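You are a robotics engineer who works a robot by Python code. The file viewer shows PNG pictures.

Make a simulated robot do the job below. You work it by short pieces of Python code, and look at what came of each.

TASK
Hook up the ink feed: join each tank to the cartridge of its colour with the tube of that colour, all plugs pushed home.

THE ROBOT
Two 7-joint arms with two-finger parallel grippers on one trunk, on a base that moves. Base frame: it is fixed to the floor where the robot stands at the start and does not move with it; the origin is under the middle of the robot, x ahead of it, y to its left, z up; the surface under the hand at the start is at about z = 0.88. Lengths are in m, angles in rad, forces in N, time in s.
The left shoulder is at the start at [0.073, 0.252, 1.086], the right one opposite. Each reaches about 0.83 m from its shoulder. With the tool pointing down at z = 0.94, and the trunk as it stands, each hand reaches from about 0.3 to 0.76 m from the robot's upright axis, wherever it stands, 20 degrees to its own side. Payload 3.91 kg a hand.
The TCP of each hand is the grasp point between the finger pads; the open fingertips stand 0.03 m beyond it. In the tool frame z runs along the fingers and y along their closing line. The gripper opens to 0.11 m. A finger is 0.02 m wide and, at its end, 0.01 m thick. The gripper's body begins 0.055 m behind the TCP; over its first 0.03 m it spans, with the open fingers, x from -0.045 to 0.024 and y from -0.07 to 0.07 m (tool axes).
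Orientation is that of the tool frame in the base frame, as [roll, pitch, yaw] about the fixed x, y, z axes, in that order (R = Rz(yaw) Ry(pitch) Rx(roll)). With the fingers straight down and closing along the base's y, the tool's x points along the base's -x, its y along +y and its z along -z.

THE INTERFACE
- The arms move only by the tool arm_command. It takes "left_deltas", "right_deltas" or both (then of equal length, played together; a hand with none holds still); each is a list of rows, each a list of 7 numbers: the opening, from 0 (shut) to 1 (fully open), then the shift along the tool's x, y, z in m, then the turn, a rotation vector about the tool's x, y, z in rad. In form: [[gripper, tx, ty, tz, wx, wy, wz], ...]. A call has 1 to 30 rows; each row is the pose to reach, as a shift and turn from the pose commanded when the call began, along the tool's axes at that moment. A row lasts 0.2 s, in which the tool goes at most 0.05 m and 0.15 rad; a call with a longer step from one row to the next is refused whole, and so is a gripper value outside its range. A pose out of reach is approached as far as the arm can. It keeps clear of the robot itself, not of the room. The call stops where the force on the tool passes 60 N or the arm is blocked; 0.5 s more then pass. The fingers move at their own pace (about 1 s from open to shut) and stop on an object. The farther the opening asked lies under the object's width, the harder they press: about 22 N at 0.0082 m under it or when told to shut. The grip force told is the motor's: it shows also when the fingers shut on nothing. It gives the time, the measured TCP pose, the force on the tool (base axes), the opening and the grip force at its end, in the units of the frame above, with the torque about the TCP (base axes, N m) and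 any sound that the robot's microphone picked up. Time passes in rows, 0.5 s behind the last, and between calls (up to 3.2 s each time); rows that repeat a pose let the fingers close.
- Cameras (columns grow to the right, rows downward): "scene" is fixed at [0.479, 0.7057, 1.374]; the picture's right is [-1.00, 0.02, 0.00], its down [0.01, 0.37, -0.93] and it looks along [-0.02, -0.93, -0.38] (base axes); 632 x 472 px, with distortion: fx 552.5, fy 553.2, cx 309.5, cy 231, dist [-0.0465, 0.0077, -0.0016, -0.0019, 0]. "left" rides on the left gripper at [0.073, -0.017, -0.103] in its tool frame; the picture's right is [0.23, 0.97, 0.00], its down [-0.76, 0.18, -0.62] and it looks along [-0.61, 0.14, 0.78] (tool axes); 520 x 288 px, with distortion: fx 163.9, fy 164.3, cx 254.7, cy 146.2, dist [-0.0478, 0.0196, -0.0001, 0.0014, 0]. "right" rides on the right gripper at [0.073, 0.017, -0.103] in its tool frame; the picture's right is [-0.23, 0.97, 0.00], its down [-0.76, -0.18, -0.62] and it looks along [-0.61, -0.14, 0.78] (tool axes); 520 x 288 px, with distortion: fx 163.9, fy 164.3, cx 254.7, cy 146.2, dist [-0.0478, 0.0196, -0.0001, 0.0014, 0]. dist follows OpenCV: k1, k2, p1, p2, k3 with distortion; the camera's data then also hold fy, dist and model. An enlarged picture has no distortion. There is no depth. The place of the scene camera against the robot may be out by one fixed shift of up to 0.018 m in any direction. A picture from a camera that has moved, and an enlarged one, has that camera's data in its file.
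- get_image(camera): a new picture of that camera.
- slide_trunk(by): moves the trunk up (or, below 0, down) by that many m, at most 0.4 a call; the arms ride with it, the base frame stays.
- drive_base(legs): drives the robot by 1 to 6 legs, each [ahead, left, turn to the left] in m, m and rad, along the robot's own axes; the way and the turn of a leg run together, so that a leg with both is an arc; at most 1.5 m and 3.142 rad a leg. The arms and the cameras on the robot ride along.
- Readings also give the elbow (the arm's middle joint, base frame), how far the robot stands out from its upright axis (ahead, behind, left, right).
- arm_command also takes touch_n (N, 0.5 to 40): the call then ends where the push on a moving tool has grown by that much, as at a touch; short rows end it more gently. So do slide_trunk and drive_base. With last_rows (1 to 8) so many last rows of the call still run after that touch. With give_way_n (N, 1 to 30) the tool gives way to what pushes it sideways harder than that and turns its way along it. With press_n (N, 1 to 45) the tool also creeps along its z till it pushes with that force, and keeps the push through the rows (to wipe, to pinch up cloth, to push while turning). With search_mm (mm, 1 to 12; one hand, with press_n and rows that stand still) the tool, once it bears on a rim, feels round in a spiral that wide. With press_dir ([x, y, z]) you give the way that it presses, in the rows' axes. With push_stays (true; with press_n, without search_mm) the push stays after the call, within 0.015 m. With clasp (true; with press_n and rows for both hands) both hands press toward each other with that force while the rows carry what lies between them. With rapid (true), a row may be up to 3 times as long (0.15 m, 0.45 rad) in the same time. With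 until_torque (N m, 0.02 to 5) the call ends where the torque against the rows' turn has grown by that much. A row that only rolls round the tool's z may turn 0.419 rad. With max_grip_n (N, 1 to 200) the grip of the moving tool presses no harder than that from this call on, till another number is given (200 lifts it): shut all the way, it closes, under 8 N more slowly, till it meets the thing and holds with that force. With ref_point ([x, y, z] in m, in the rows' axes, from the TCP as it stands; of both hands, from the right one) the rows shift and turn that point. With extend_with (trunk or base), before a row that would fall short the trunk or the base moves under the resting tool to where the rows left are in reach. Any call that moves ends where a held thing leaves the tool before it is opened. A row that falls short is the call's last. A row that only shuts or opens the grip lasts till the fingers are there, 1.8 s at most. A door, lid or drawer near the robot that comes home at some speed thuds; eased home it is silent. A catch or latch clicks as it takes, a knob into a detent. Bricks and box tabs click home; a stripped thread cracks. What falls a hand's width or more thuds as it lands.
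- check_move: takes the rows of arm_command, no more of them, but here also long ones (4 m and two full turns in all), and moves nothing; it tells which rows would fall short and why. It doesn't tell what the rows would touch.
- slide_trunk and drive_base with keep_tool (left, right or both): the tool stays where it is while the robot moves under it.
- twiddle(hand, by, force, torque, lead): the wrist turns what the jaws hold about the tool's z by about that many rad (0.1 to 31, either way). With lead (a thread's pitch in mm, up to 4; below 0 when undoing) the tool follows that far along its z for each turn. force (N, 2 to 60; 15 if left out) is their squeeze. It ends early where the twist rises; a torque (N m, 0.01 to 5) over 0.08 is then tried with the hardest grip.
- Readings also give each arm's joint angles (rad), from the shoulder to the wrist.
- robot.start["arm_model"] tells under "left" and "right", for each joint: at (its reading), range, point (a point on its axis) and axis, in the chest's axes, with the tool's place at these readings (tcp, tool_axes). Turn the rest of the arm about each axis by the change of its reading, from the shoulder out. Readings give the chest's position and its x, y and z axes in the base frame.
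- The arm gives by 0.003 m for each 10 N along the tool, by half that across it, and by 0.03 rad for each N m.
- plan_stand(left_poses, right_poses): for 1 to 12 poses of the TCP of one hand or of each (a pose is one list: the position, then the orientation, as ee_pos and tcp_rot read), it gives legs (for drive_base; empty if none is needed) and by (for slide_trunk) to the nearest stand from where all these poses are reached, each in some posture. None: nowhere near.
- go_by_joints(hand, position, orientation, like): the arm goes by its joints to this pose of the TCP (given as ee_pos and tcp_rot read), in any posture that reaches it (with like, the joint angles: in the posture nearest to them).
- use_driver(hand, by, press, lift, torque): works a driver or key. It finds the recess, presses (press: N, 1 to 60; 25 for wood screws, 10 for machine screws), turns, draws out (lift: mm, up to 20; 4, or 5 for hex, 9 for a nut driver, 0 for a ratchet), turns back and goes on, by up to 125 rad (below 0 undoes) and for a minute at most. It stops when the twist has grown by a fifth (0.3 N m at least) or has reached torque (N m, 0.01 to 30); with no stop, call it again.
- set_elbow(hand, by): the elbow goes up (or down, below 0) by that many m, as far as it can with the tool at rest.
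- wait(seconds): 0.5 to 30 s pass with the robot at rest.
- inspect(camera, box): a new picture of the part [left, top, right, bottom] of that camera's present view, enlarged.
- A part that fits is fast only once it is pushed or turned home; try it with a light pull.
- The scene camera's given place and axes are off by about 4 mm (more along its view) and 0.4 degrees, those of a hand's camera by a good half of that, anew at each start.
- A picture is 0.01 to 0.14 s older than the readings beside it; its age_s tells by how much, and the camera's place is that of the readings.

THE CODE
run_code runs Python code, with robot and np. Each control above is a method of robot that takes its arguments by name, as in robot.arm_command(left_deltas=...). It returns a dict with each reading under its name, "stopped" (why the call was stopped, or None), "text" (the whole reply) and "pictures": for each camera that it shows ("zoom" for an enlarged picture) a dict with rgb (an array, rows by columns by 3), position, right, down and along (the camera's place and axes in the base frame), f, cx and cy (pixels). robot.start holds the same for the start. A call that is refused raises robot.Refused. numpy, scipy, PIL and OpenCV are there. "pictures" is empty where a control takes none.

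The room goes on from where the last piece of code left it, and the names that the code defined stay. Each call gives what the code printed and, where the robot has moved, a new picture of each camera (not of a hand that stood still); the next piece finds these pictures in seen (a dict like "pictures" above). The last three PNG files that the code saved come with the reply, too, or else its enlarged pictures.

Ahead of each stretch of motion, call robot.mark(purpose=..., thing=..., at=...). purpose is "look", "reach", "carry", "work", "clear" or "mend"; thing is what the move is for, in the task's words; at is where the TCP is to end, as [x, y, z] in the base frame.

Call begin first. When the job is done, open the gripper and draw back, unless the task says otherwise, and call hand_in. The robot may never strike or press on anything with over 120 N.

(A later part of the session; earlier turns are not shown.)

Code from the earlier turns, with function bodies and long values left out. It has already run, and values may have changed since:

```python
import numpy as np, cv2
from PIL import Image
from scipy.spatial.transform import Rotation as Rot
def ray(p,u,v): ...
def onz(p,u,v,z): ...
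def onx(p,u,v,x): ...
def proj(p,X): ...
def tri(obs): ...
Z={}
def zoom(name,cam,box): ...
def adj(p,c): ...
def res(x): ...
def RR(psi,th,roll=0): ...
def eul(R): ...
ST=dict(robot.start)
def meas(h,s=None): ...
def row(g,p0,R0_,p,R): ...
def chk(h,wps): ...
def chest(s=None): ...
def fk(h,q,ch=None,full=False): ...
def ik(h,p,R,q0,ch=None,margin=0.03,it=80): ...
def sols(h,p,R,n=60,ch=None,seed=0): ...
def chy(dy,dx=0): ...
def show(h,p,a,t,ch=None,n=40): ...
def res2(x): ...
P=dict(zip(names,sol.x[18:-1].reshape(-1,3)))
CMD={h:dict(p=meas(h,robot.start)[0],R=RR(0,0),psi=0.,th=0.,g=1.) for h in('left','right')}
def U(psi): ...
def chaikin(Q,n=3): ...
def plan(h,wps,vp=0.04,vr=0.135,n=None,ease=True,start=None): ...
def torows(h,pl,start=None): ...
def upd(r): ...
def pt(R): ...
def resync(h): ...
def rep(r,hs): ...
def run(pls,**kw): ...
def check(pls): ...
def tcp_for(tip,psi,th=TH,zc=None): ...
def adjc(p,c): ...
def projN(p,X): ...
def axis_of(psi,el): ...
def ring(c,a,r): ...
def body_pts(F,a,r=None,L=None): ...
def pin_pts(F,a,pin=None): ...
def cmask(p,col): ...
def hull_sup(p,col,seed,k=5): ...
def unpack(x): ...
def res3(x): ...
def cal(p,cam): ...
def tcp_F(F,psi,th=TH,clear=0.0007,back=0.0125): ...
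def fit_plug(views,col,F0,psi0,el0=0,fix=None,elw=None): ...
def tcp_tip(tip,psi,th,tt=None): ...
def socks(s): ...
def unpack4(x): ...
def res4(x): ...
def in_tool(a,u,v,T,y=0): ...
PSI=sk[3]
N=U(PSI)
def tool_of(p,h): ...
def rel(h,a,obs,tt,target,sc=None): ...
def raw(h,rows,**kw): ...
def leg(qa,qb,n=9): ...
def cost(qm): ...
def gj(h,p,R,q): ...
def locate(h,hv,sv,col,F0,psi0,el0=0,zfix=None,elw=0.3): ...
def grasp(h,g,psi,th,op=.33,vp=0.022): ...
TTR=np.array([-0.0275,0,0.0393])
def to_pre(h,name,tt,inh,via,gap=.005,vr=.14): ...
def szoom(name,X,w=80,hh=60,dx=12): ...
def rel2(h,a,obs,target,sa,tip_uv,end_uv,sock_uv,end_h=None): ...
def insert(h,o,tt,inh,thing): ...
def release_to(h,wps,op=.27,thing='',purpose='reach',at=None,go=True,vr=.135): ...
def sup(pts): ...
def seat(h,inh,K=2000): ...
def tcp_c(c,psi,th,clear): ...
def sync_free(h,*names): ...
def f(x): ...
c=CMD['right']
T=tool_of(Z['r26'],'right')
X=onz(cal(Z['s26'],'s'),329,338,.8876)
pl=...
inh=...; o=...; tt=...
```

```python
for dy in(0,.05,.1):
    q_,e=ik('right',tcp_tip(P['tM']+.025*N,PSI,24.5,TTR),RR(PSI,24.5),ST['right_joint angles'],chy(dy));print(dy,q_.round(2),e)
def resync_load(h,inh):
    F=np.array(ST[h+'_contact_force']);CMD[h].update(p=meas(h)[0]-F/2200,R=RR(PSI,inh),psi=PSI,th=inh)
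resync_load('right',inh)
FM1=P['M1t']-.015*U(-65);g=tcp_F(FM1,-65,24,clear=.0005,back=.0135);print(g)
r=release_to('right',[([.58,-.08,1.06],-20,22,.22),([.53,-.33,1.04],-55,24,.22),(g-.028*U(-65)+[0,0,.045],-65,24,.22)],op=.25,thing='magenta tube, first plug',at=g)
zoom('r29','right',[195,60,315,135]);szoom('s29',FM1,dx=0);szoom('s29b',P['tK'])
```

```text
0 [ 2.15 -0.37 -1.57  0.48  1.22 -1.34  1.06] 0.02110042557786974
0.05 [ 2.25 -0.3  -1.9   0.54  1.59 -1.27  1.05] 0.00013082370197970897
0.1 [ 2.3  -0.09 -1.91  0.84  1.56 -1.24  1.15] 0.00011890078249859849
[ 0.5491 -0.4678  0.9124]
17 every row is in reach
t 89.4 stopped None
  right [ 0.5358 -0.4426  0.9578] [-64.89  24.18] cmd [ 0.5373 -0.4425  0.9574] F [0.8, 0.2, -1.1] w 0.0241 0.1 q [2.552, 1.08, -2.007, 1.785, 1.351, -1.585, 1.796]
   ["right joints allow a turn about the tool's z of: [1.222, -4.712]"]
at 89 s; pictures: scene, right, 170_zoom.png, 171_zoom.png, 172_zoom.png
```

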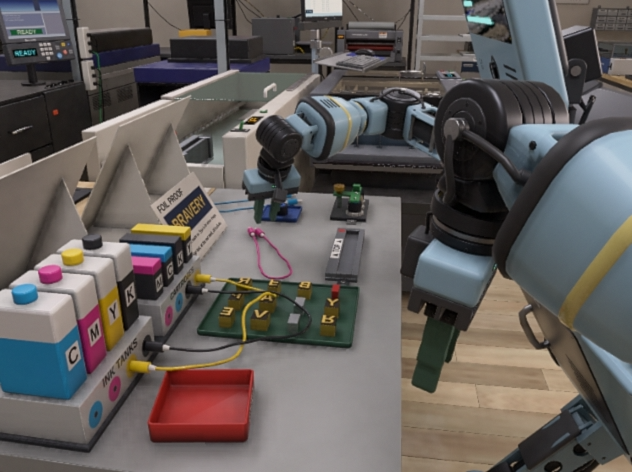

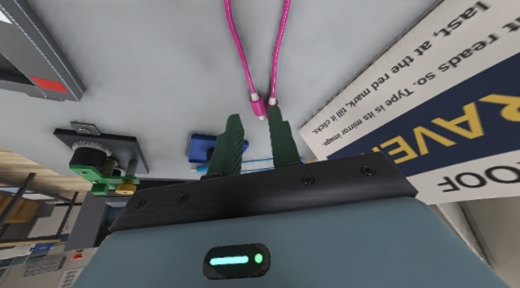

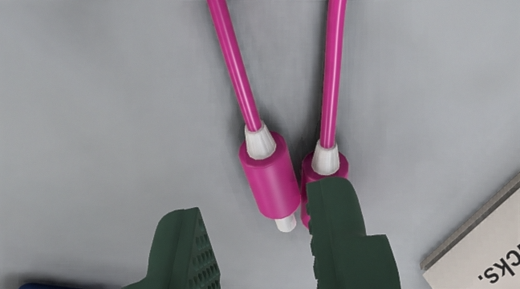

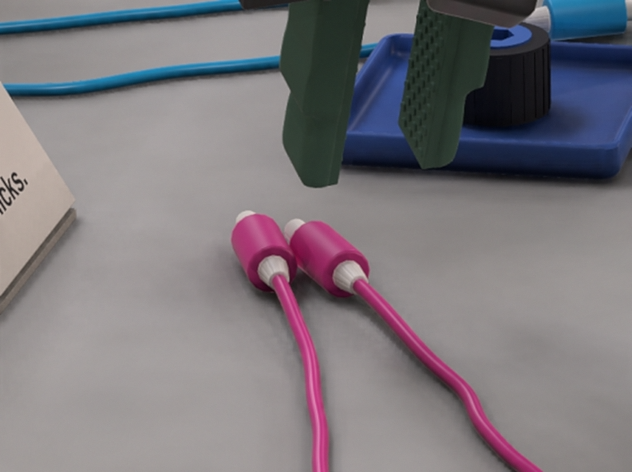

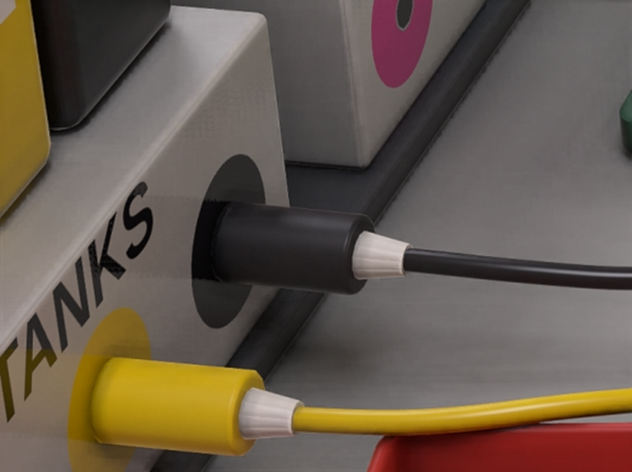

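```python
hv=sup([(239,152),(243,142),(272,131),(281,134),(287,145),(300,196),(297,208),(286,217),(272,219),(261,211),(241,161)])
sv=sup([(290,243),(294,230),(305,222),(319,220),(328,226),(365,257),(369,268),(364,283),(345,296),(333,294),(300,268)])
x,tp=locate('right',('r29',None,hv),('s29',None,sv),'M',FM1,-65,0)
T=tool_of(Z['r29'],'right');q=cal(Z['r29'],'r');q['position']=q['position']+tp-T[0];s=cal(Z['s29'],'s')
F=x[:3];fw=U(x[3]);lf=U(x[3]+90)
def loc(X):return np.array([-(X-F)@fw,(X-F)@lf,X[2]])
print('M1 end',loc(tri([(q,254,126),(s,358,285)])[0]),'M2 end',loc(tri([(q,327,143),(s,279,280)])[0]),'M2 rear',loc(tri([(q,325,169),(s,272,268)])[0]))
for uv in[(329,110),(332,70),(335,30)]:print('M2 tube',loc(onz(q,*uv,.885)))
for uv in[(243,90),(232,50),(221,15)]:print('M1 tube',loc(onz(q,*uv,.885)))
```

```text
plug [  0.5615  -0.4896   0.8868 -65.2211  -2.7453] shift [-0.0004  0.0035  0.0001] rms 0.66 true tool - cmd [-0.0008  0.0031  0.001 ]
M1 end [ 0.0342 -0.0008  0.8864] M2 end [0.0221 0.0189 0.8871] M2 rear [0.0103 0.0169 0.8863]
M2 tube [0.0326 0.021  0.885 ]
M2 tube [0.0462 0.0232 0.885 ]
M2 tube [0.058  0.0252 0.885 ]
M1 tube [ 0.0464 -0.0012  0.885 ]
M1 tube [ 0.0594 -0.0011  0.885 ]
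M1 tube [ 0.0696 -0.0013  0.885 ]
at 89 s; pictures: none, as the robot has not moved
```

```python
off=(tp-CMD['right']['p'])*[1,1,.5];ph=x[3]
def at_(s_,inner,dz=0,op=.026):return np.r_[tcp_c(F-s_*fw+(inner-op/2)*lf,ph,24,.0005+dz)-off,ph,24,op/.11]
pl=np.array([at_(.044,.006,.032),at_(.046,.0055,.018),at_(.046,.0055,.006),at_(.044,.006,.001),at_(.039,.0105),at_(.033,.0135),at_(.027,.014),at_(.021,.0125),at_(.017,.0105),at_(.0135,.0105)])
robot.mark(purpose='reach',thing='magenta tube, first plug',at=[float(v) for v in pl[-1][:3]])
r=run({'right':pl},touch_n=6)
zoom('r30','right',[215,90,305,145]);szoom('s30',FM1,dx=0)
```

```text
t 93.0 stopped None
  right [ 0.5476 -0.469   0.9116] [-65.3   24.12] cmd [ 0.5491 -0.4702  0.9119] F [-0.2, 0.7, -0.1] w 0.0263 0.0 q [2.466, 1.094, -2.04, 1.707, 1.293, -1.473, 1.759]
   ["right joints allow a turn about the tool's z of: [1.222, -4.712]"]
at 93 s; pictures: scene, right, 175_zoom.png, 176_zoom.png
```

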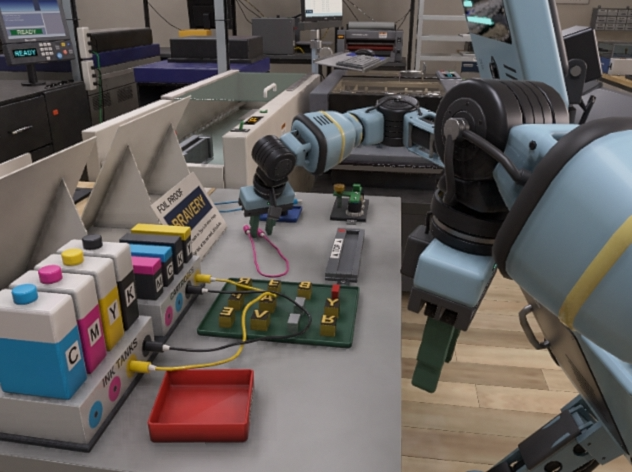

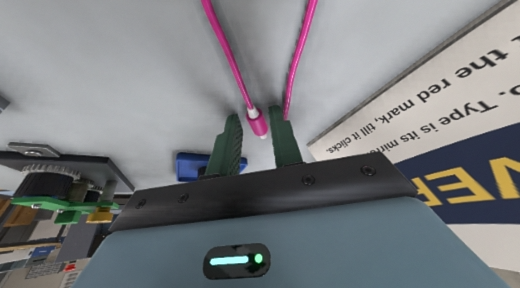

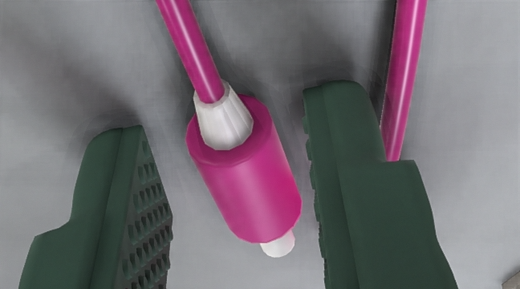

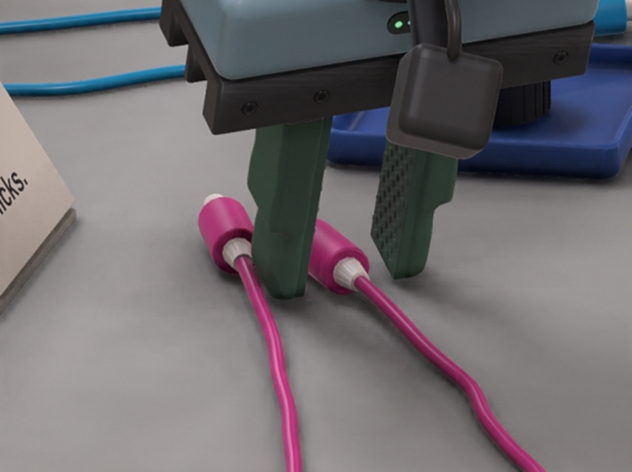

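```python
c=CMD['right'];r=run({'right':np.array([np.r_[c['p']+.002*lf+.001*fw,c['psi'],c['th'],0]])})
zoom('r31','right',[215,90,305,145])
assert .012<r['right_width']<.0155
tt=np.array([-.0275,0,.041]);inh=24.5
robot.mark(purpose='carry',thing='magenta tube, first plug to the magenta cartridge',at=[float(v) for v in tcp_tip(P['cM'],PSI,inh,tt)])
c=CMD['right']
pl=plan('right',[(c['p']+[-.005,0,.09],c['psi'],24,0),([.52,-.33,1.10],-35,22,0),([.55,-.14,1.07],-12,21.5,0)],vp=.035);check({'right':pl})
r=run({'right':pl})
```

```text
t 93.7 stopped None
  right [ 0.5497 -0.4698  0.9124] [-65.3   24.12] cmd [ 0.5514 -0.4703  0.9119] F [-0.3, -0.1, 0.1] w 0.0136 21.9 q [2.463, 1.087, -2.04, 1.698, 1.295, -1.47, 1.758]
   ["right joints allow a turn about the tool's z of: [1.222, -4.712]"]
every row is in reach
t 97.2 stopped None
  right [ 0.5495 -0.139   1.0704] [-12.04  21.31] cmd [ 0.55 -0.14  1.07] F [0.6, -0.8, 0.3] w 0.0136 22.5 q [2.634, 0.534, -1.754, 1.745, 1.658, -1.52, 1.389]
   ["right joints allow a turn about the tool's z of: [1.571, -4.363]"]
at 97 s; pictures: scene, right, 179_zoom.png
```

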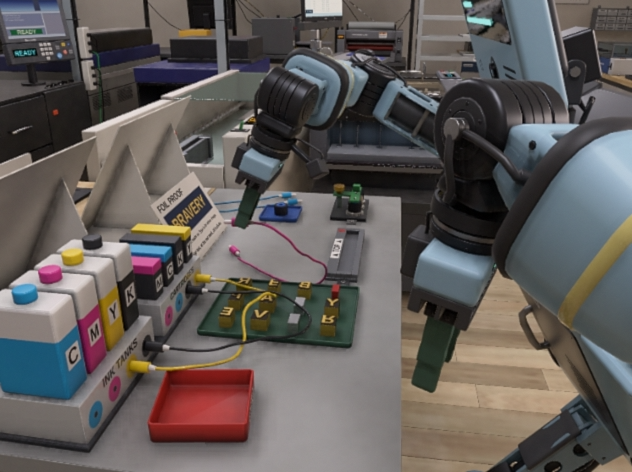

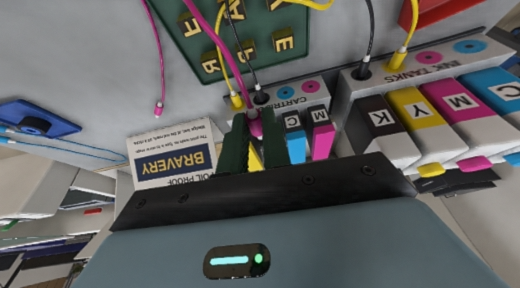

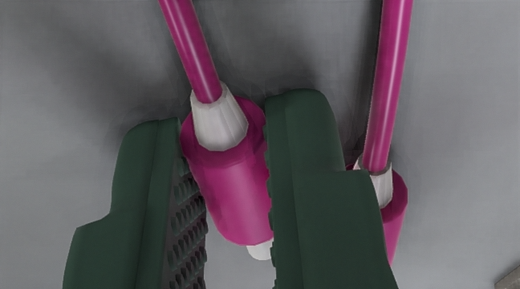

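```python
pl=to_pre('right','cM',tt,inh,[([.59,-.075,1.03],PSI,21.5,0)],gap=.007);check({'right':pl})
r=run({'right':pl})
szoom('s32',P['cM']);zoom('r32','right',[170,85,390,205])
```

```text
every row is in reach
t 102.3 stopped None
  right [ 0.6288 -0.0635  0.9392] [-10.06  21.72] cmd [ 0.629  -0.0646  0.9393] F [0.7, -0.3, -0.2] w 0.0136 22.2 q [2.354, 0.255, -1.85, 1.407, 1.47, -1.307, 1.351]
   ["right joints allow a turn about the tool's z of: [1.571, -4.363]"]
at 102 s; pictures: scene, right, 185_zoom.png, 186_zoom.png
```

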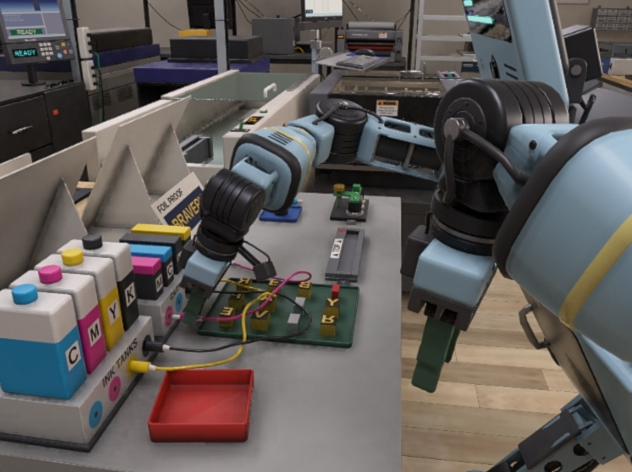

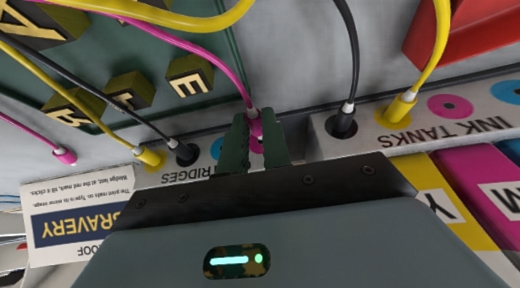

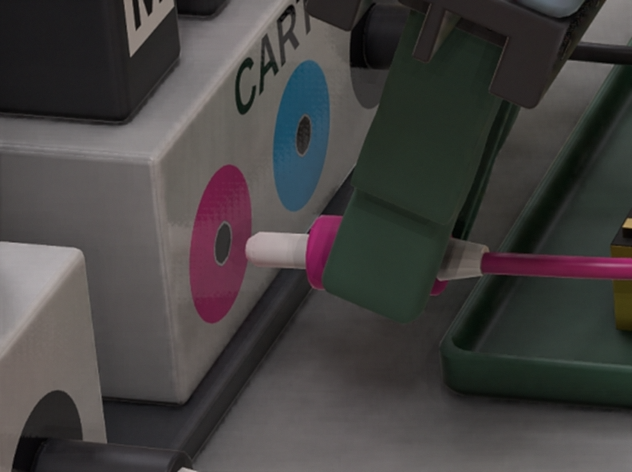

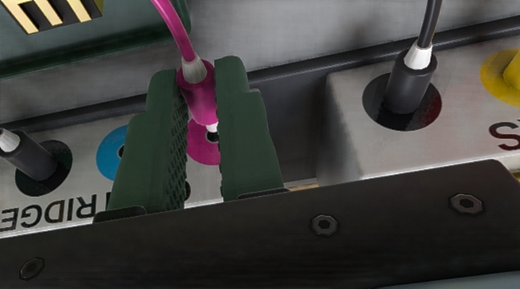

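```python
for n in('tK','tY','cK','cY'):P[n+'e']=P[n]-.0355*N
print(proj(cal(Z['s29b'],'s'),P['tKe']),proj(cal(Z['s29b'],'s'),P['tYe']),proj(cal(Z['s20b'],'s'),P['cKe']))
zoom('r32b','right',[205,100,295,160]);zoom('r32c','right',[410,75,520,135])
q=cal(Z['r32b'],'r');print(proj(q,P['cM']),proj(q,P['cC']));q=cal(Z['r32'],'r');print(proj(q,P['tKe']))
```

```text
[411.1644 255.9715] [302.3033 417.3968] [380.1742 251.5798]
[317.8859 194.1616] [133.2326 228.597 ]
[427.6698  41.4663]
at 102 s; pictures: 188_zoom.png, 189_zoom.png
```

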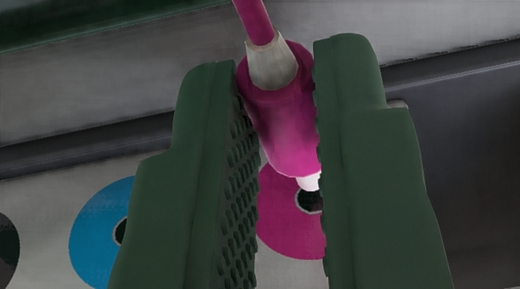

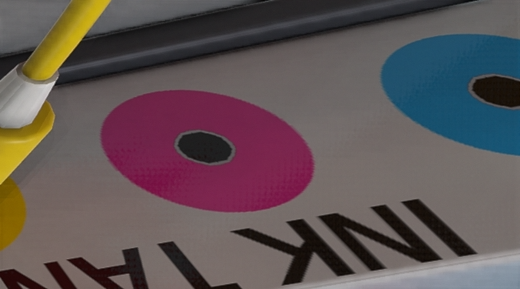

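```python
def conv(src,uv,dst):
    o_,d=ray(Z[src],*uv);return tuple(proj(Z[dst],o_+d))
o,tt,inh=rel2('right','r32',dict(cM=conv('r32b',(313,199),'r32'),cC=conv('r32b',(131,232),'r32'),tM=conv('r32c',(205,147),'r32')),'cM','s32',(246,249),(484,263),(223.5,243.5),conv('r32b',(261,37),'r32'))
if abs(o[1])<.003 and abs(o[2])<.004:
    ok=insert('right',o,tt,inh,'magenta plug into the magenta cartridge')
    szoom('s33',P['cM']);zoom('r33','right',[0,100,130,190])
```

```text
shift [-0.0004  0.0011 -0.0003] tt [-0.0293  0.0002  0.0411] inh 23.4 scene off [0.8 1.3] res [ 0.5 -0.8 -0.4 -0.2  0.1  1.  -0.1  0.  -0.1 -0.2 -0.4 -0.2 -0.2  0.6
 -0.1  0.4 -0.3] 
tip-socket (N,left,up) [-0.005   0.0007 -0.0004]
t 104.4 stopped stopped in row 7 (right hand): the force on the tool changed by as much as was asked; the commanded pose now lies on the row's line, as far along as the tool got
  right [ 0.6453 -0.0679  0.9372] [-10.21  23.09] cmd [ 0.6453 -0.0679  0.9372] F [-1.2, -1.4, 0.2] w 0.0136 22.1 q [2.354, 0.241, -1.871, 1.354, 1.463, -1.278, 1.323]
   ["right joints allow a turn about the tool's z of: [1.745, -4.189]", "stopped in row 7 (right hand): the force on the tool changed by as much as was asked; the commanded pose now lies on the row's line, as far along as the tool got"]
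depth 0.01261448860513761
t 105.7 stopped None
  right [ 0.6504 -0.0685  0.9388] [-10.28  22.35] cmd [ 0.6504 -0.0685  0.9388] F [-14.1, -2.2, -2.5] w 0.0136 21.7 q [2.342, 0.225, -1.862, 1.304, 1.48, -1.29, 1.285]
   ["right joints allow a turn about the tool's z of: [1.745, -4.189]", 'heard: snap']
t 106.6 stopped None
  right [ 0.6501 -0.0682  0.9381] [-10.43  23.26] cmd [ 0.6501 -0.0682  0.9381] F [3.5, -3.2, -1.3] w 0.0136 22.3 q [2.346, 0.236, -1.866, 1.335, 1.456, -1.281, 1.312]
   ["right joints allow a turn about the tool's z of: [1.745, -4.189]"]
pull 4.003972078605531 moved -0.00034767749418789987
at 107 s; pictures: scene, right, 193_zoom.png, 194_zoom.png
```

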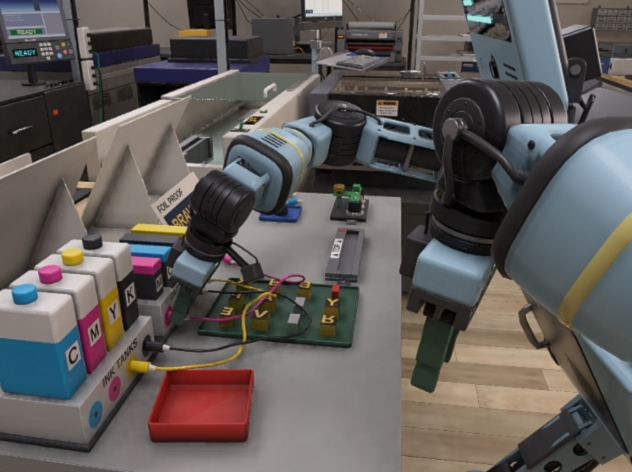

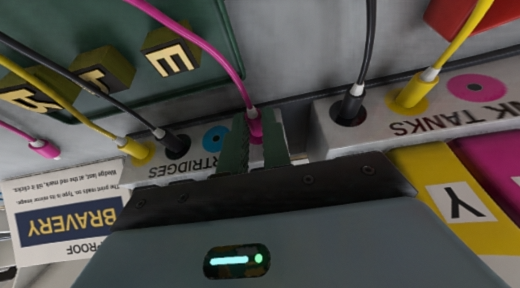

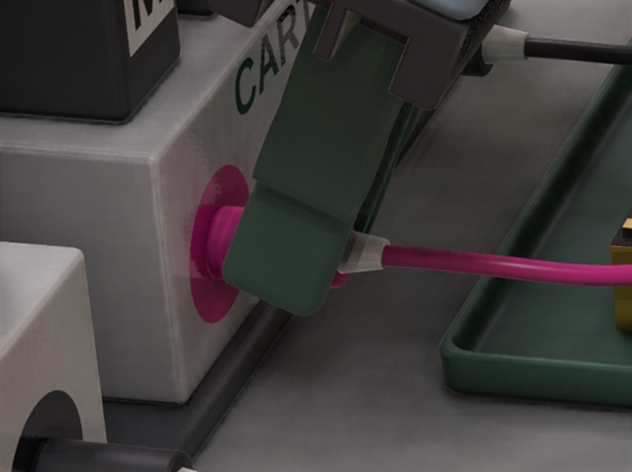

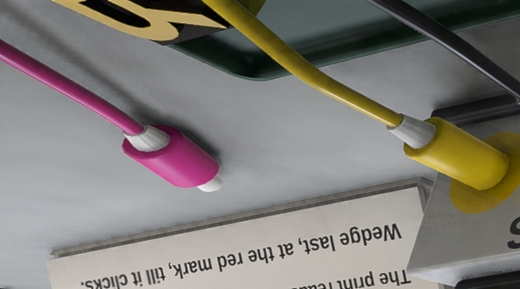

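```python
hv=sup([(122,147),(128,137),(150,125),(168,125),(182,131),(213,157),(220,167),(215,178),(198,186),(180,187),(165,180),(127,155)])
x,tp=locate('right',('r33',None,hv),None,'M',np.array([.62,-.37,.887]),-35,-4)
FM2=x[:3].copy();ph=x[3];th=24.5+min(0,x[4]);g=tcp_F(FM2,ph,th,clear=.0005,back=.0135);print(g,th)
resync_load('right',inh)
r=release_to('right',[([.58,-.18,1.04],-20,22,.27),([.58,-.31,1.02],ph,th,.3),(g+[0,0,.05],ph,th,.3)],op=.25,thing='magenta tube, second plug',at=g)
zoom('r34','right',[195,50,315,125]);szoom('s34',FM2,dx=0);szoom('s34b',P['cM'])
```

```text
plug [  0.6225  -0.3419   0.8874 -50.4591  -2.7132] shift [ 0. -0. -0.] rms 0.28 true tool - cmd [ 0.0003 -0.0002 -0.0001]
[ 0.6067 -0.3228  0.9125] 21.786812961760436
12 every row is in reach
t 110.1 stopped None
  right [ 0.6059 -0.325   0.9624] [-50.35  21.54] cmd [ 0.6067 -0.3228  0.9625] F [-0.1, -0.2, -0.4] w 0.0325 0.0 q [2.466, 0.763, -1.946, 1.593, 1.45, -1.484, 1.686]
   ["right joints allow a turn about the tool's z of: [1.222, -4.712]"]
at 110 s; pictures: scene, right, 198_zoom.png, 199_zoom.png, 200_zoom.png
```

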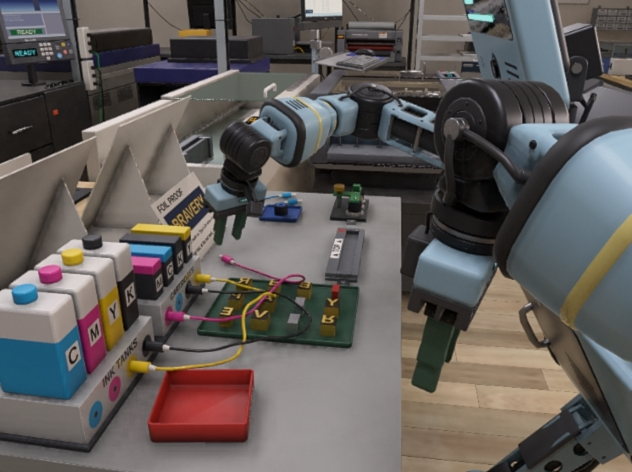

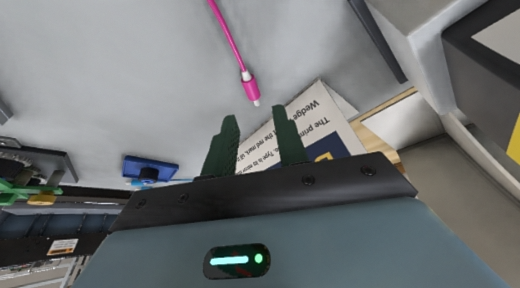

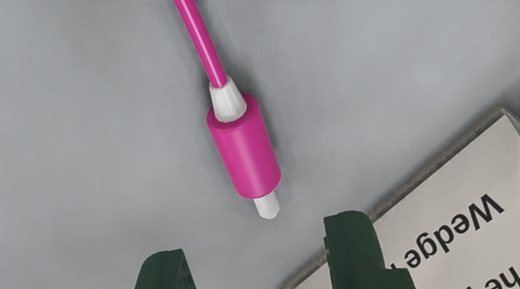

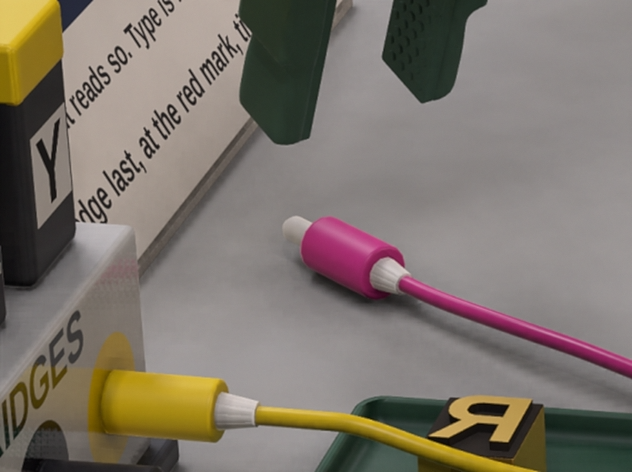

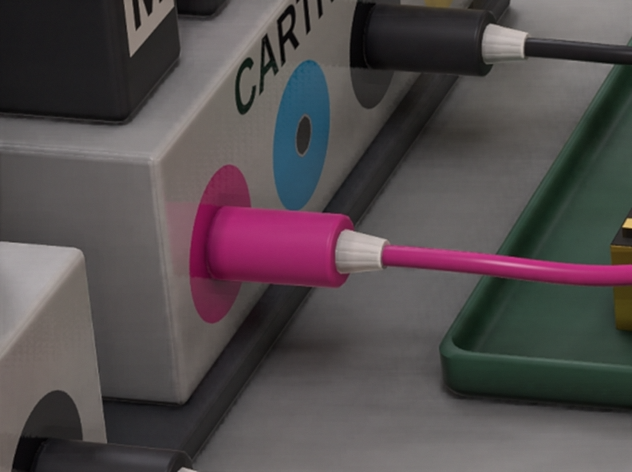

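```python
hv=sup([(207,119),(211,108),(240,94),(251,96),(257,104),(282,174),(279,187),(268,196),(252,199),(239,193),(209,128)])
sv=sup([(301,250),(304,232),(316,220),(329,216),(341,219),(396,247),(404,258),(401,280),(385,296),(372,298),(310,270)])
x,tp=locate('right',('r34',None,hv),('s34',None,sv),'M',FM2,-50,-2)
off=(tp-CMD['right']['p'])*[1,1,.5];th=24.5+min(0,x[4]);g=tcp_F(x[:3],x[3],th,clear=.0005,back=.013)-off;print(g,th)
r=grasp('right',g,x[3],th,op=.28,vp=.016)
zoom('r35','right',[215,90,305,145]);szoom('s35',FM2,dx=0)
```

```text
plug [  0.6219  -0.3433   0.8867 -47.083   -2.5087] shift [-0.0004  0.0025  0.0005] rms 0.58 true tool - cmd [-0.0027  0.0004  0.0002]
[ 0.6079 -0.3258  0.9124] 21.991253656745286
t 112.0 stopped None
  right [ 0.607  -0.3257  0.9131] [-47.27  21.89] cmd [ 0.6079 -0.3258  0.9124] F [0.1, -0.1, -0.4] w 0.0137 21.9 q [2.416, 0.766, -2.002, 1.613, 1.396, -1.382, 1.677]
   ["right joints allow a turn about the tool's z of: [1.222, -4.712]"]
at 112 s; pictures: scene, right, 203_zoom.png, 204_zoom.png
```

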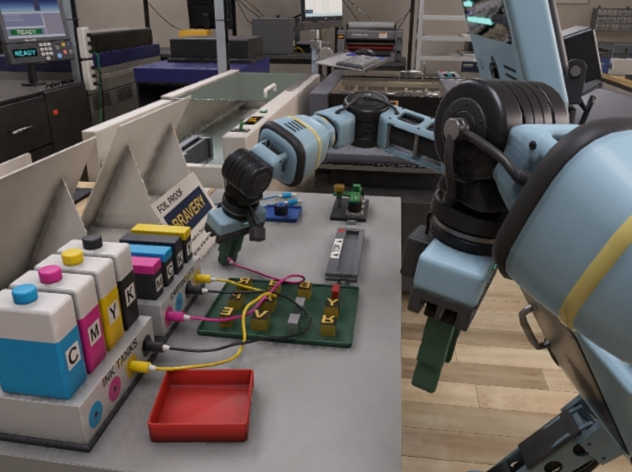

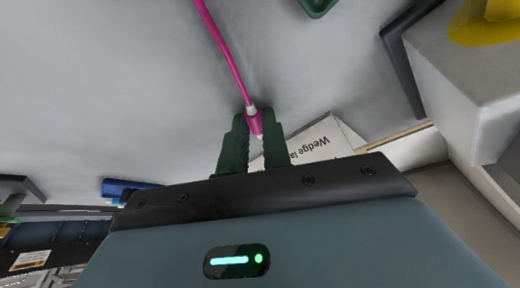

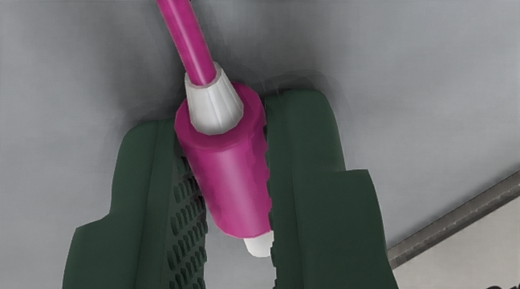

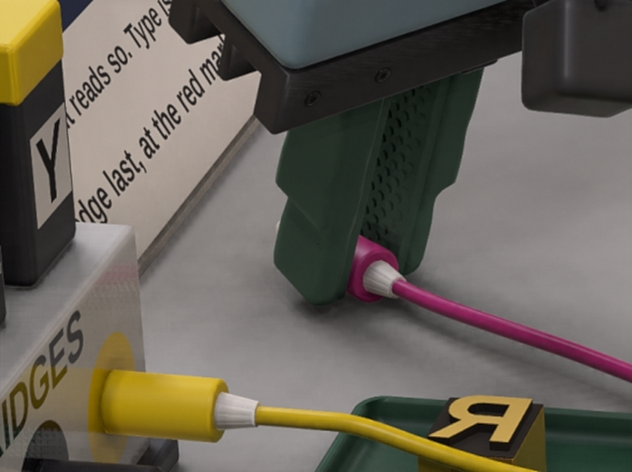

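```python
r=robot.get_image(camera='left');pl_=r['pictures']['left'];Z['lpark']=pl_
Image.fromarray(pl_['rgb']).resize((1300,720),Image.LANCZOS).save('l.png')
print(ST['stands out'],ST['robot x, y, heading'],ST['trunk travel left (down, up)'],ST['chest position'])
q=cal(pl_,'l')
for uv in[(385,145),(440,100),(520,25),(255,50),(255,10),(100,50),(30,75)]:print(uv,onz(q,*uv,0.0))
for uv in[(247,58),(262,165),(0,95)]:print(uv,onz(q,*uv,0.88))
```

```text
[0.65, 0.307, 0.623, 0.542] [-0.0056, -0.0001, 0.001] [-0.35, 0.164] [0.0563, -0.001, 1.0947]
(385, 145) [1.7861 1.2381 0.    ]
(440, 100) [1.3254 1.5191 0.    ]
(520, 25) [0.8949 1.6564 0.    ]
(255, 50) [0.5731 0.1965 0.    ]
(255, 10) [0.3729 0.2562 0.    ]
(100, 50) [ 0.2643 -0.8214  0.    ]
(30, 75) [ 0.25   -1.5092  0.    ]
(247, 58) [0.3521 0.2737 0.88  ]
(262, 165) [0.6635 0.2184 0.88  ]
(0, 95) [ 0.2724 -0.2765  0.88  ]
at 112 s; pictures: l.png
```

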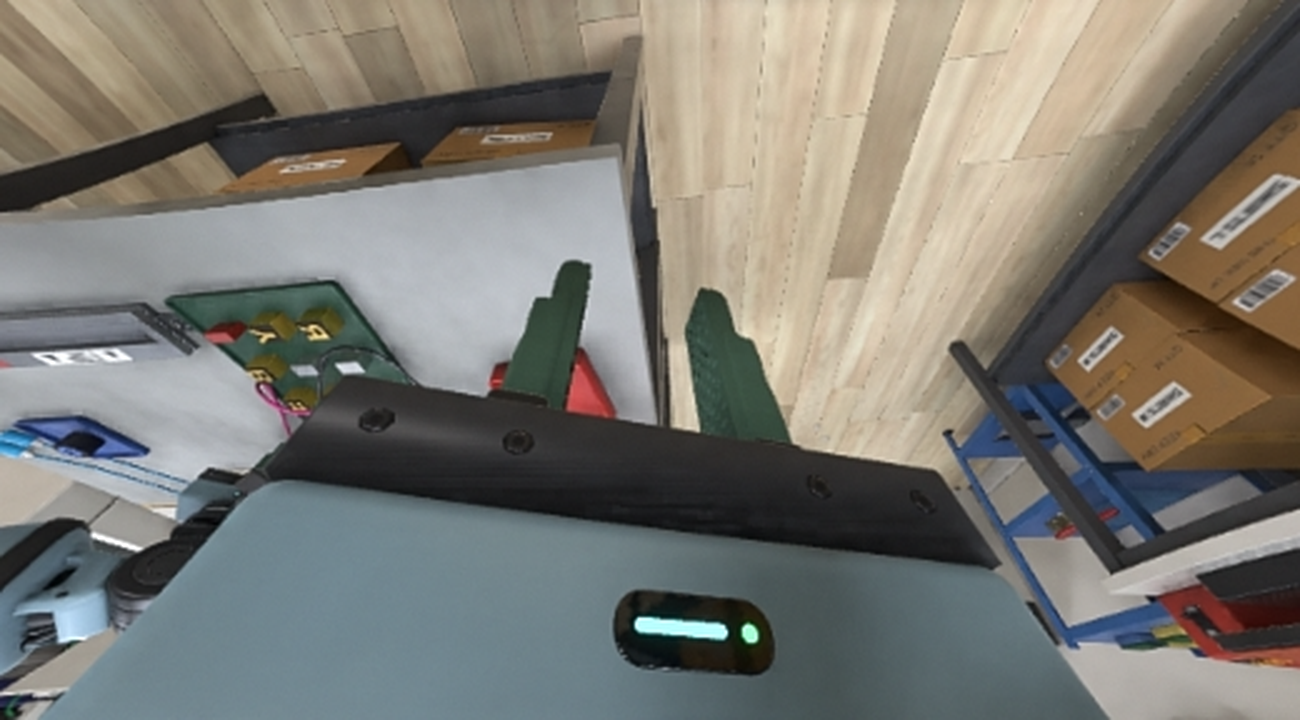

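```python
tt=np.array([-.028,0,.0415]);inh=24.5
robot.mark(purpose='carry',thing='magenta tube, second plug to the magenta tank',at=[float(v) for v in tcp_tip(P['tM'],PSI,inh,tt)])
c=CMD['right']
pl=plan('right',[(c['p']+[-.015,0,.10],c['psi'],22,0),([.53,-.22,1.14],-25,22,0),([.53,-.03,1.14],PSI,21.5,0)],vp=.04);check({'right':pl})
r=run({'right':pl})
def drive(legs,**kw):
    b0=np.array(ST['robot x, y, heading']);r=robot.drive_base(legs=legs,**kw);upd(r);b1=np.array(ST['robot x, y, heading'])
    dR=Rot.from_euler('z',b1[2]-b0[2]).as_matrix()
    for h in CMD:
        c=CMD[h];c['p']=np.r_[b1[:2],0]+dR@(c['p']-np.r_[b0[:2],0]);c['R']=dR@c['R'];c['psi']+=np.degrees(b1[2]-b0[2])
    print('base',b1);rep(r,['left','right']);return r
r=drive([[0,.09,0]])
```

```text
every row is in reach
t 115.1 stopped None
  right [ 0.5276 -0.0309  1.1399] [-10.11  21.43] cmd [ 0.53 -0.03  1.14] F [1.1, 0.4, -1.2] w 0.0137 22.0 q [2.702, 0.243, -1.646, 1.511, 1.772, -1.623, 1.424]
   ["right joints allow a turn about the tool's z of: [1.571, -4.363]"]
base [0.0008 0.0895 0.003 ]
t 116.9 stopped None
  left [0.3492 0.3878 1.1021] [-29.68   7.85] cmd [0.3558 0.3903 1.1   ] F [0.5, -0.7, 0.2] w 0.0386 0.0 q [2.695, 1.232, -1.468, 2.255, 2.08, -1.822, 0.599]
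  right [0.5282 0.0598 1.1411] [-10.19  21.43] cmd [0.5365 0.0607 1.14  ] F [0.1, 0.8, -0.1] w 0.0137 22.2 q [2.702, 0.243, -1.646, 1.511, 1.772, -1.625, 1.424]
at 117 s; pictures: scene, right, left
```

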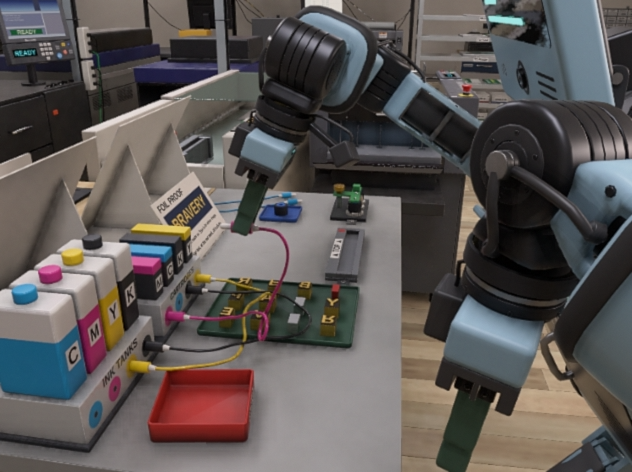

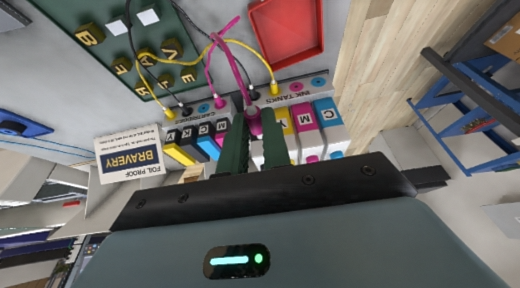

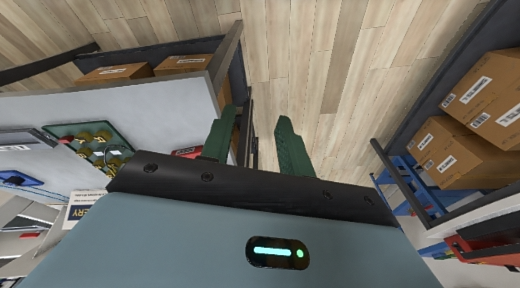

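```python
zoom('r36','right',[185,55,345,145]);zoom('s36','scene',[205,195,285,255])
q=cal(Z['r36'],'r');print([proj(q,P[n]) for n in('tM','tC','cC')])
T=tool_of(Z['r36'],'right');print(T[0],proj(cal(Z['s36'],'s'),T[0]+T[1]@tt))
```

```text
[array([358.56  , 102.1722]), array([429.4817,  85.769 ]), array([ 64.9903, 170.0706])]
[0.5285 0.0579 1.1426] [102.6939 244.4531]
at 117 s; pictures: 211_zoom.png, 212_zoom.png
```

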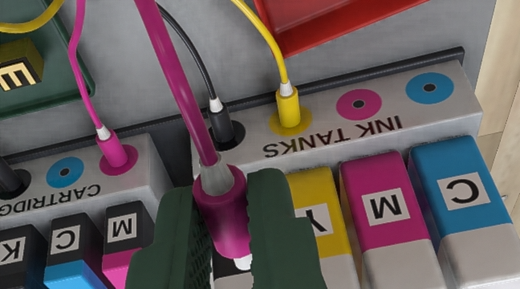

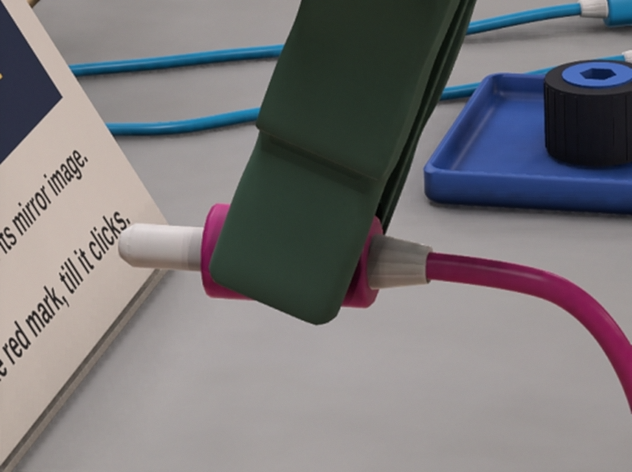

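```python
t=in_tool('s36',119,246,T);e=in_tool('s36',430,266,T);print(t,e,np.degrees(np.arctan2((t-e)[2],-(t-e)[0])))
tt=np.array([t[0],0,t[2]]);inh=24.
c=CMD['right'];c['p']=(meas('right')[0]+T[0])/2;c.update(R=RR(-10.1,21.45),psi=-10.1,th=21.45)
pl=to_pre('right','tM',tt,inh,[([.62,.11,1.06],PSI,21,0)],gap=.0045);check({'right':pl})
r=run({'right':pl})
szoom('s37',P['tM']);zoom('r37','right',[170,85,350,185]);zoom('r37b','right',[230,98,290,150])
```

```text
[-0.0255  0.      0.0406] [0.0218 0.     0.0223] 21.224902385530637
every row is in reach
t 119.1 stopped None
  right [0.6665 0.1153 0.9395] [-10.13  21.14] cmd [0.6659 0.1165 0.9401] F [-0.1, 0.5, 0.4] w 0.0137 21.7 q [2.3, -0.087, -1.84, 0.909, 1.552, -1.321, 1.19]
   ["right joints allow a turn about the tool's z of: [1.745, -4.189]"]
at 119 s; pictures: scene, right, 215_zoom.png, 216_zoom.png, 217_zoom.png
```

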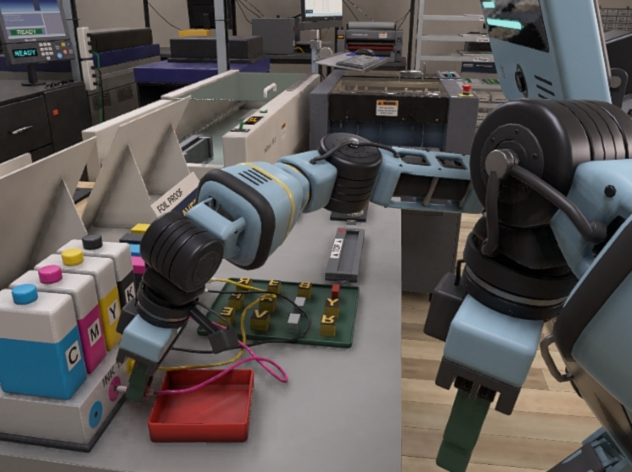

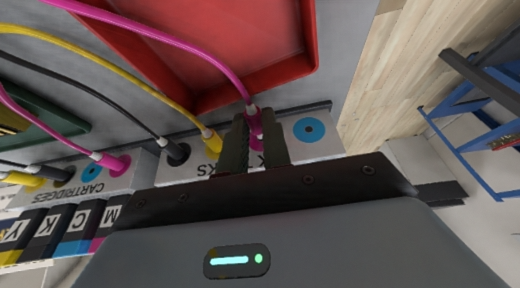

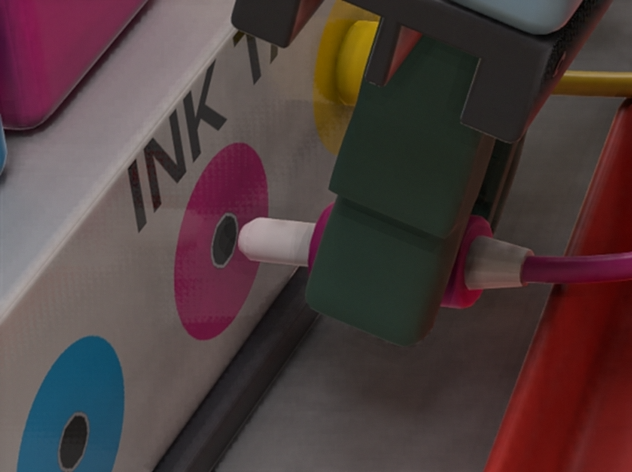

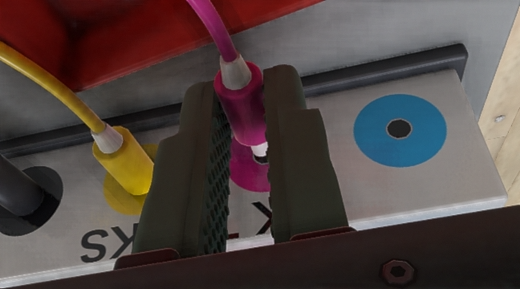

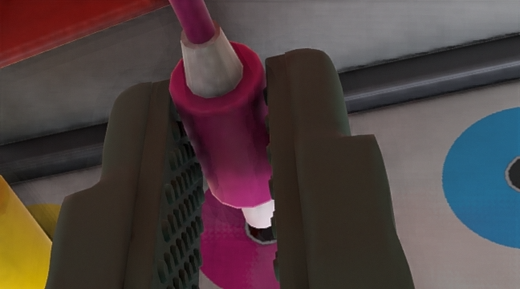

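```python
o,tt,inh=rel2('right','r37',dict(tC=(399,128.5),tM=conv('r37b',(268,225),'r37')),'tM','s37',(238,238),(527,269),(225.5,240),conv('r37b',(200,35),'r37'))
if abs(o[1])<.003 and abs(o[2])<.004:
    ok=insert('right',o,tt,inh,'magenta plug into the magenta tank')
    szoom('s38',P['tM'])
```

```text
shift [-0.0005  0.0012 -0.0016] tt [-0.0278  0.0002  0.0403] inh 21.0 scene off [1.3 0.8] res [-0.2  0.5  0.2 -0.4  0.8 -0.1 -1.2 -0.1 -0.2 -0.3 -0.3  0.6 -0.8  0.3
 -0.8] 
tip-socket (N,left,up) [-0.0022 -0.0006  0.0002]
t 121.3 stopped stopped in row 7 (right hand): the force on the tool changed by as much as was asked; the commanded pose now lies on the row's line, as far along as the tool got
  right [0.6817 0.1143 0.9381] [-10.23  20.74] cmd [0.6817 0.1143 0.9381] F [-1.5, -0.7, -0.4] w 0.0137 21.9 q [2.274, -0.127, -1.824, 0.782, 1.553, -1.332, 1.11]
   ["right joints allow a turn about the tool's z of: [1.92, -4.014]", "stopped in row 7 (right hand): the force on the tool changed by as much as was asked; the commanded pose now lies on the row's line, as far along as the tool got"]
depth 0.012758278813585065
t 122.5 stopped None
  right [0.686  0.1132 0.9391] [-10.07  19.77] cmd [0.686  0.1132 0.9391] F [-18.8, -2.1, -2.3] w 0.0137 21.8 q [2.257, -0.162, -1.81, 0.688, 1.567, -1.344, 1.04]
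   ["right joints allow a turn about the tool's z of: [1.92, -4.014]", 'heard: snap']
t 123.4 stopped None
  right [0.6847 0.1116 0.9368] [-10.13  21.2 ] cmd [0.6847 0.1116 0.9368] F [6.7, -0.8, -2.0] w 0.0137 21.7 q [2.269, -0.127, -1.813, 0.773, 1.539, -1.325, 1.1]
   ["right joints allow a turn about the tool's z of: [1.92, -4.014]"]
pull 6.736912082986192 moved -0.0010013707234734803
at 123 s; pictures: scene, right, 222_zoom.png
```

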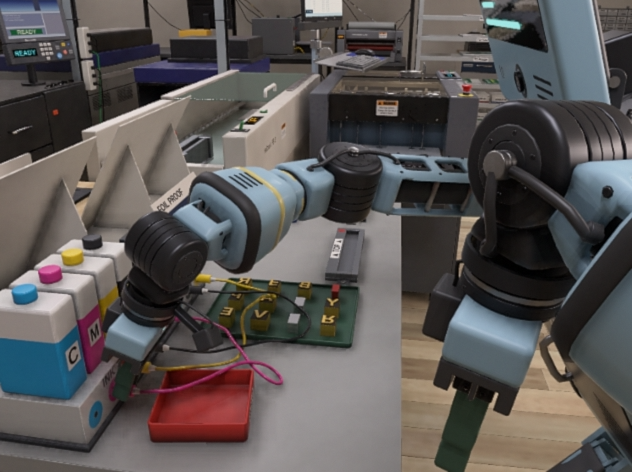

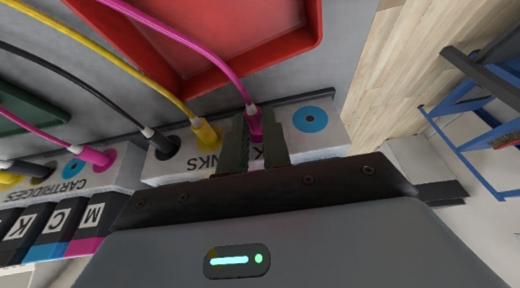

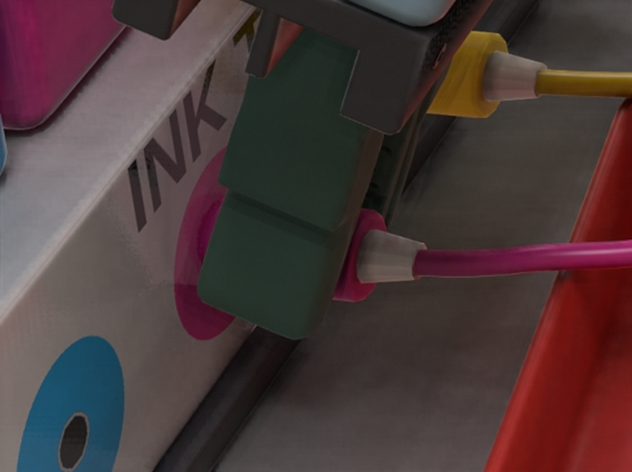

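```python
FC1=P['C1t']-.015*U(200);FC2=P['C2t']-.015*U(199.5)
def pose(p,psi,th):return [float(v) for v in np.r_[p,eul(RR(psi,th))]]
for th_ in(24,19):
    gL=tcp_F(FC2,199.5,th_,back=.0135);gR=tcp_F(FC1,200,th_,back=.0135)
    for nm,kw in dict(both=dict(left_poses=[pose(gL,199.5,th_),pose(gL+[0,0,.08],199.5,th_)],right_poses=[pose(gR,200,th_),pose(gR+[0,0,.08],200,th_)]),right=dict(right_poses=[pose(gR,200,th_)])).items():
        r=robot.plan_stand(**kw);print(th_,nm,r['text'])
q=cal(Z['lpark'],'l')
print('top edge',[onz(q,u,0,0).round(2) for u in(0,50,100,150,200,250,300)])
print('top edge z .25',[onz(q,u,0,.25).round(2) for u in(0,50,100,150,200,250,300)])
l2=robot.get_image(camera='left')['pictures']['left'];q2=cal(l2,'l')
print('leg foot L',tri([(q,253,16),(q2,238,20)]),'leg foot R',tri([(q,107,43),(q2,97,49)]),'shelf',tri([(q,243,29),(q2,226,35)]),tri([(q,87,51),(q2,80,58)]))
Image.fromarray(l2['rgb']).resize((1300,720),Image.LANCZOS).save('l.png')
```

```text
24 both legs: [[0.075, -0.525, 0.0], [0.0, 0.0, -0.262]]
by: 0.1
24 right legs: [[0.15, -0.225, 0.0]]
by: 0.0
19 both legs: [[0.075, -0.525, 0.0], [0.0, 0.0, -0.262]]
by: 0.1
19 right legs: [[0.15, -0.225, 0.0]]
by: 0.0
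top edge [array([-0.04, -1.1 ,  0.  ]), array([ 0.01, -0.84,  0.  ]), array([ 0.08, -0.57,  0.  ]), array([ 0.16, -0.3 ,  0.  ]), array([ 0.24, -0.03,  0.  ]), array([0.32, 0.24, 0.  ]), array([0.4 , 0.51, 0.  ])]
top edge z .25 [array([ 0.02, -0.81,  0.25]), array([ 0.06, -0.6 ,  0.25]), array([ 0.12, -0.39,  0.25]), array([ 0.18, -0.17,  0.25]), array([0.25, 0.05, 0.25]), array([0.31, 0.26, 0.25]), array([0.37, 0.47, 0.25])]
leg foot L (array([0.3901, 0.2398, 0.0352]), [0.002, 0.002]) leg foot R (array([ 0.2532, -0.5812,  0.1725]), [0.0043, 0.0043]) shelf (array([0.4024, 0.1952, 0.2577]), [0.0011, 0.0011]) (array([ 0.2554, -0.7078,  0.1964]), [0.0092, 0.0092])
at 123 s; pictures: scene, l.png
```

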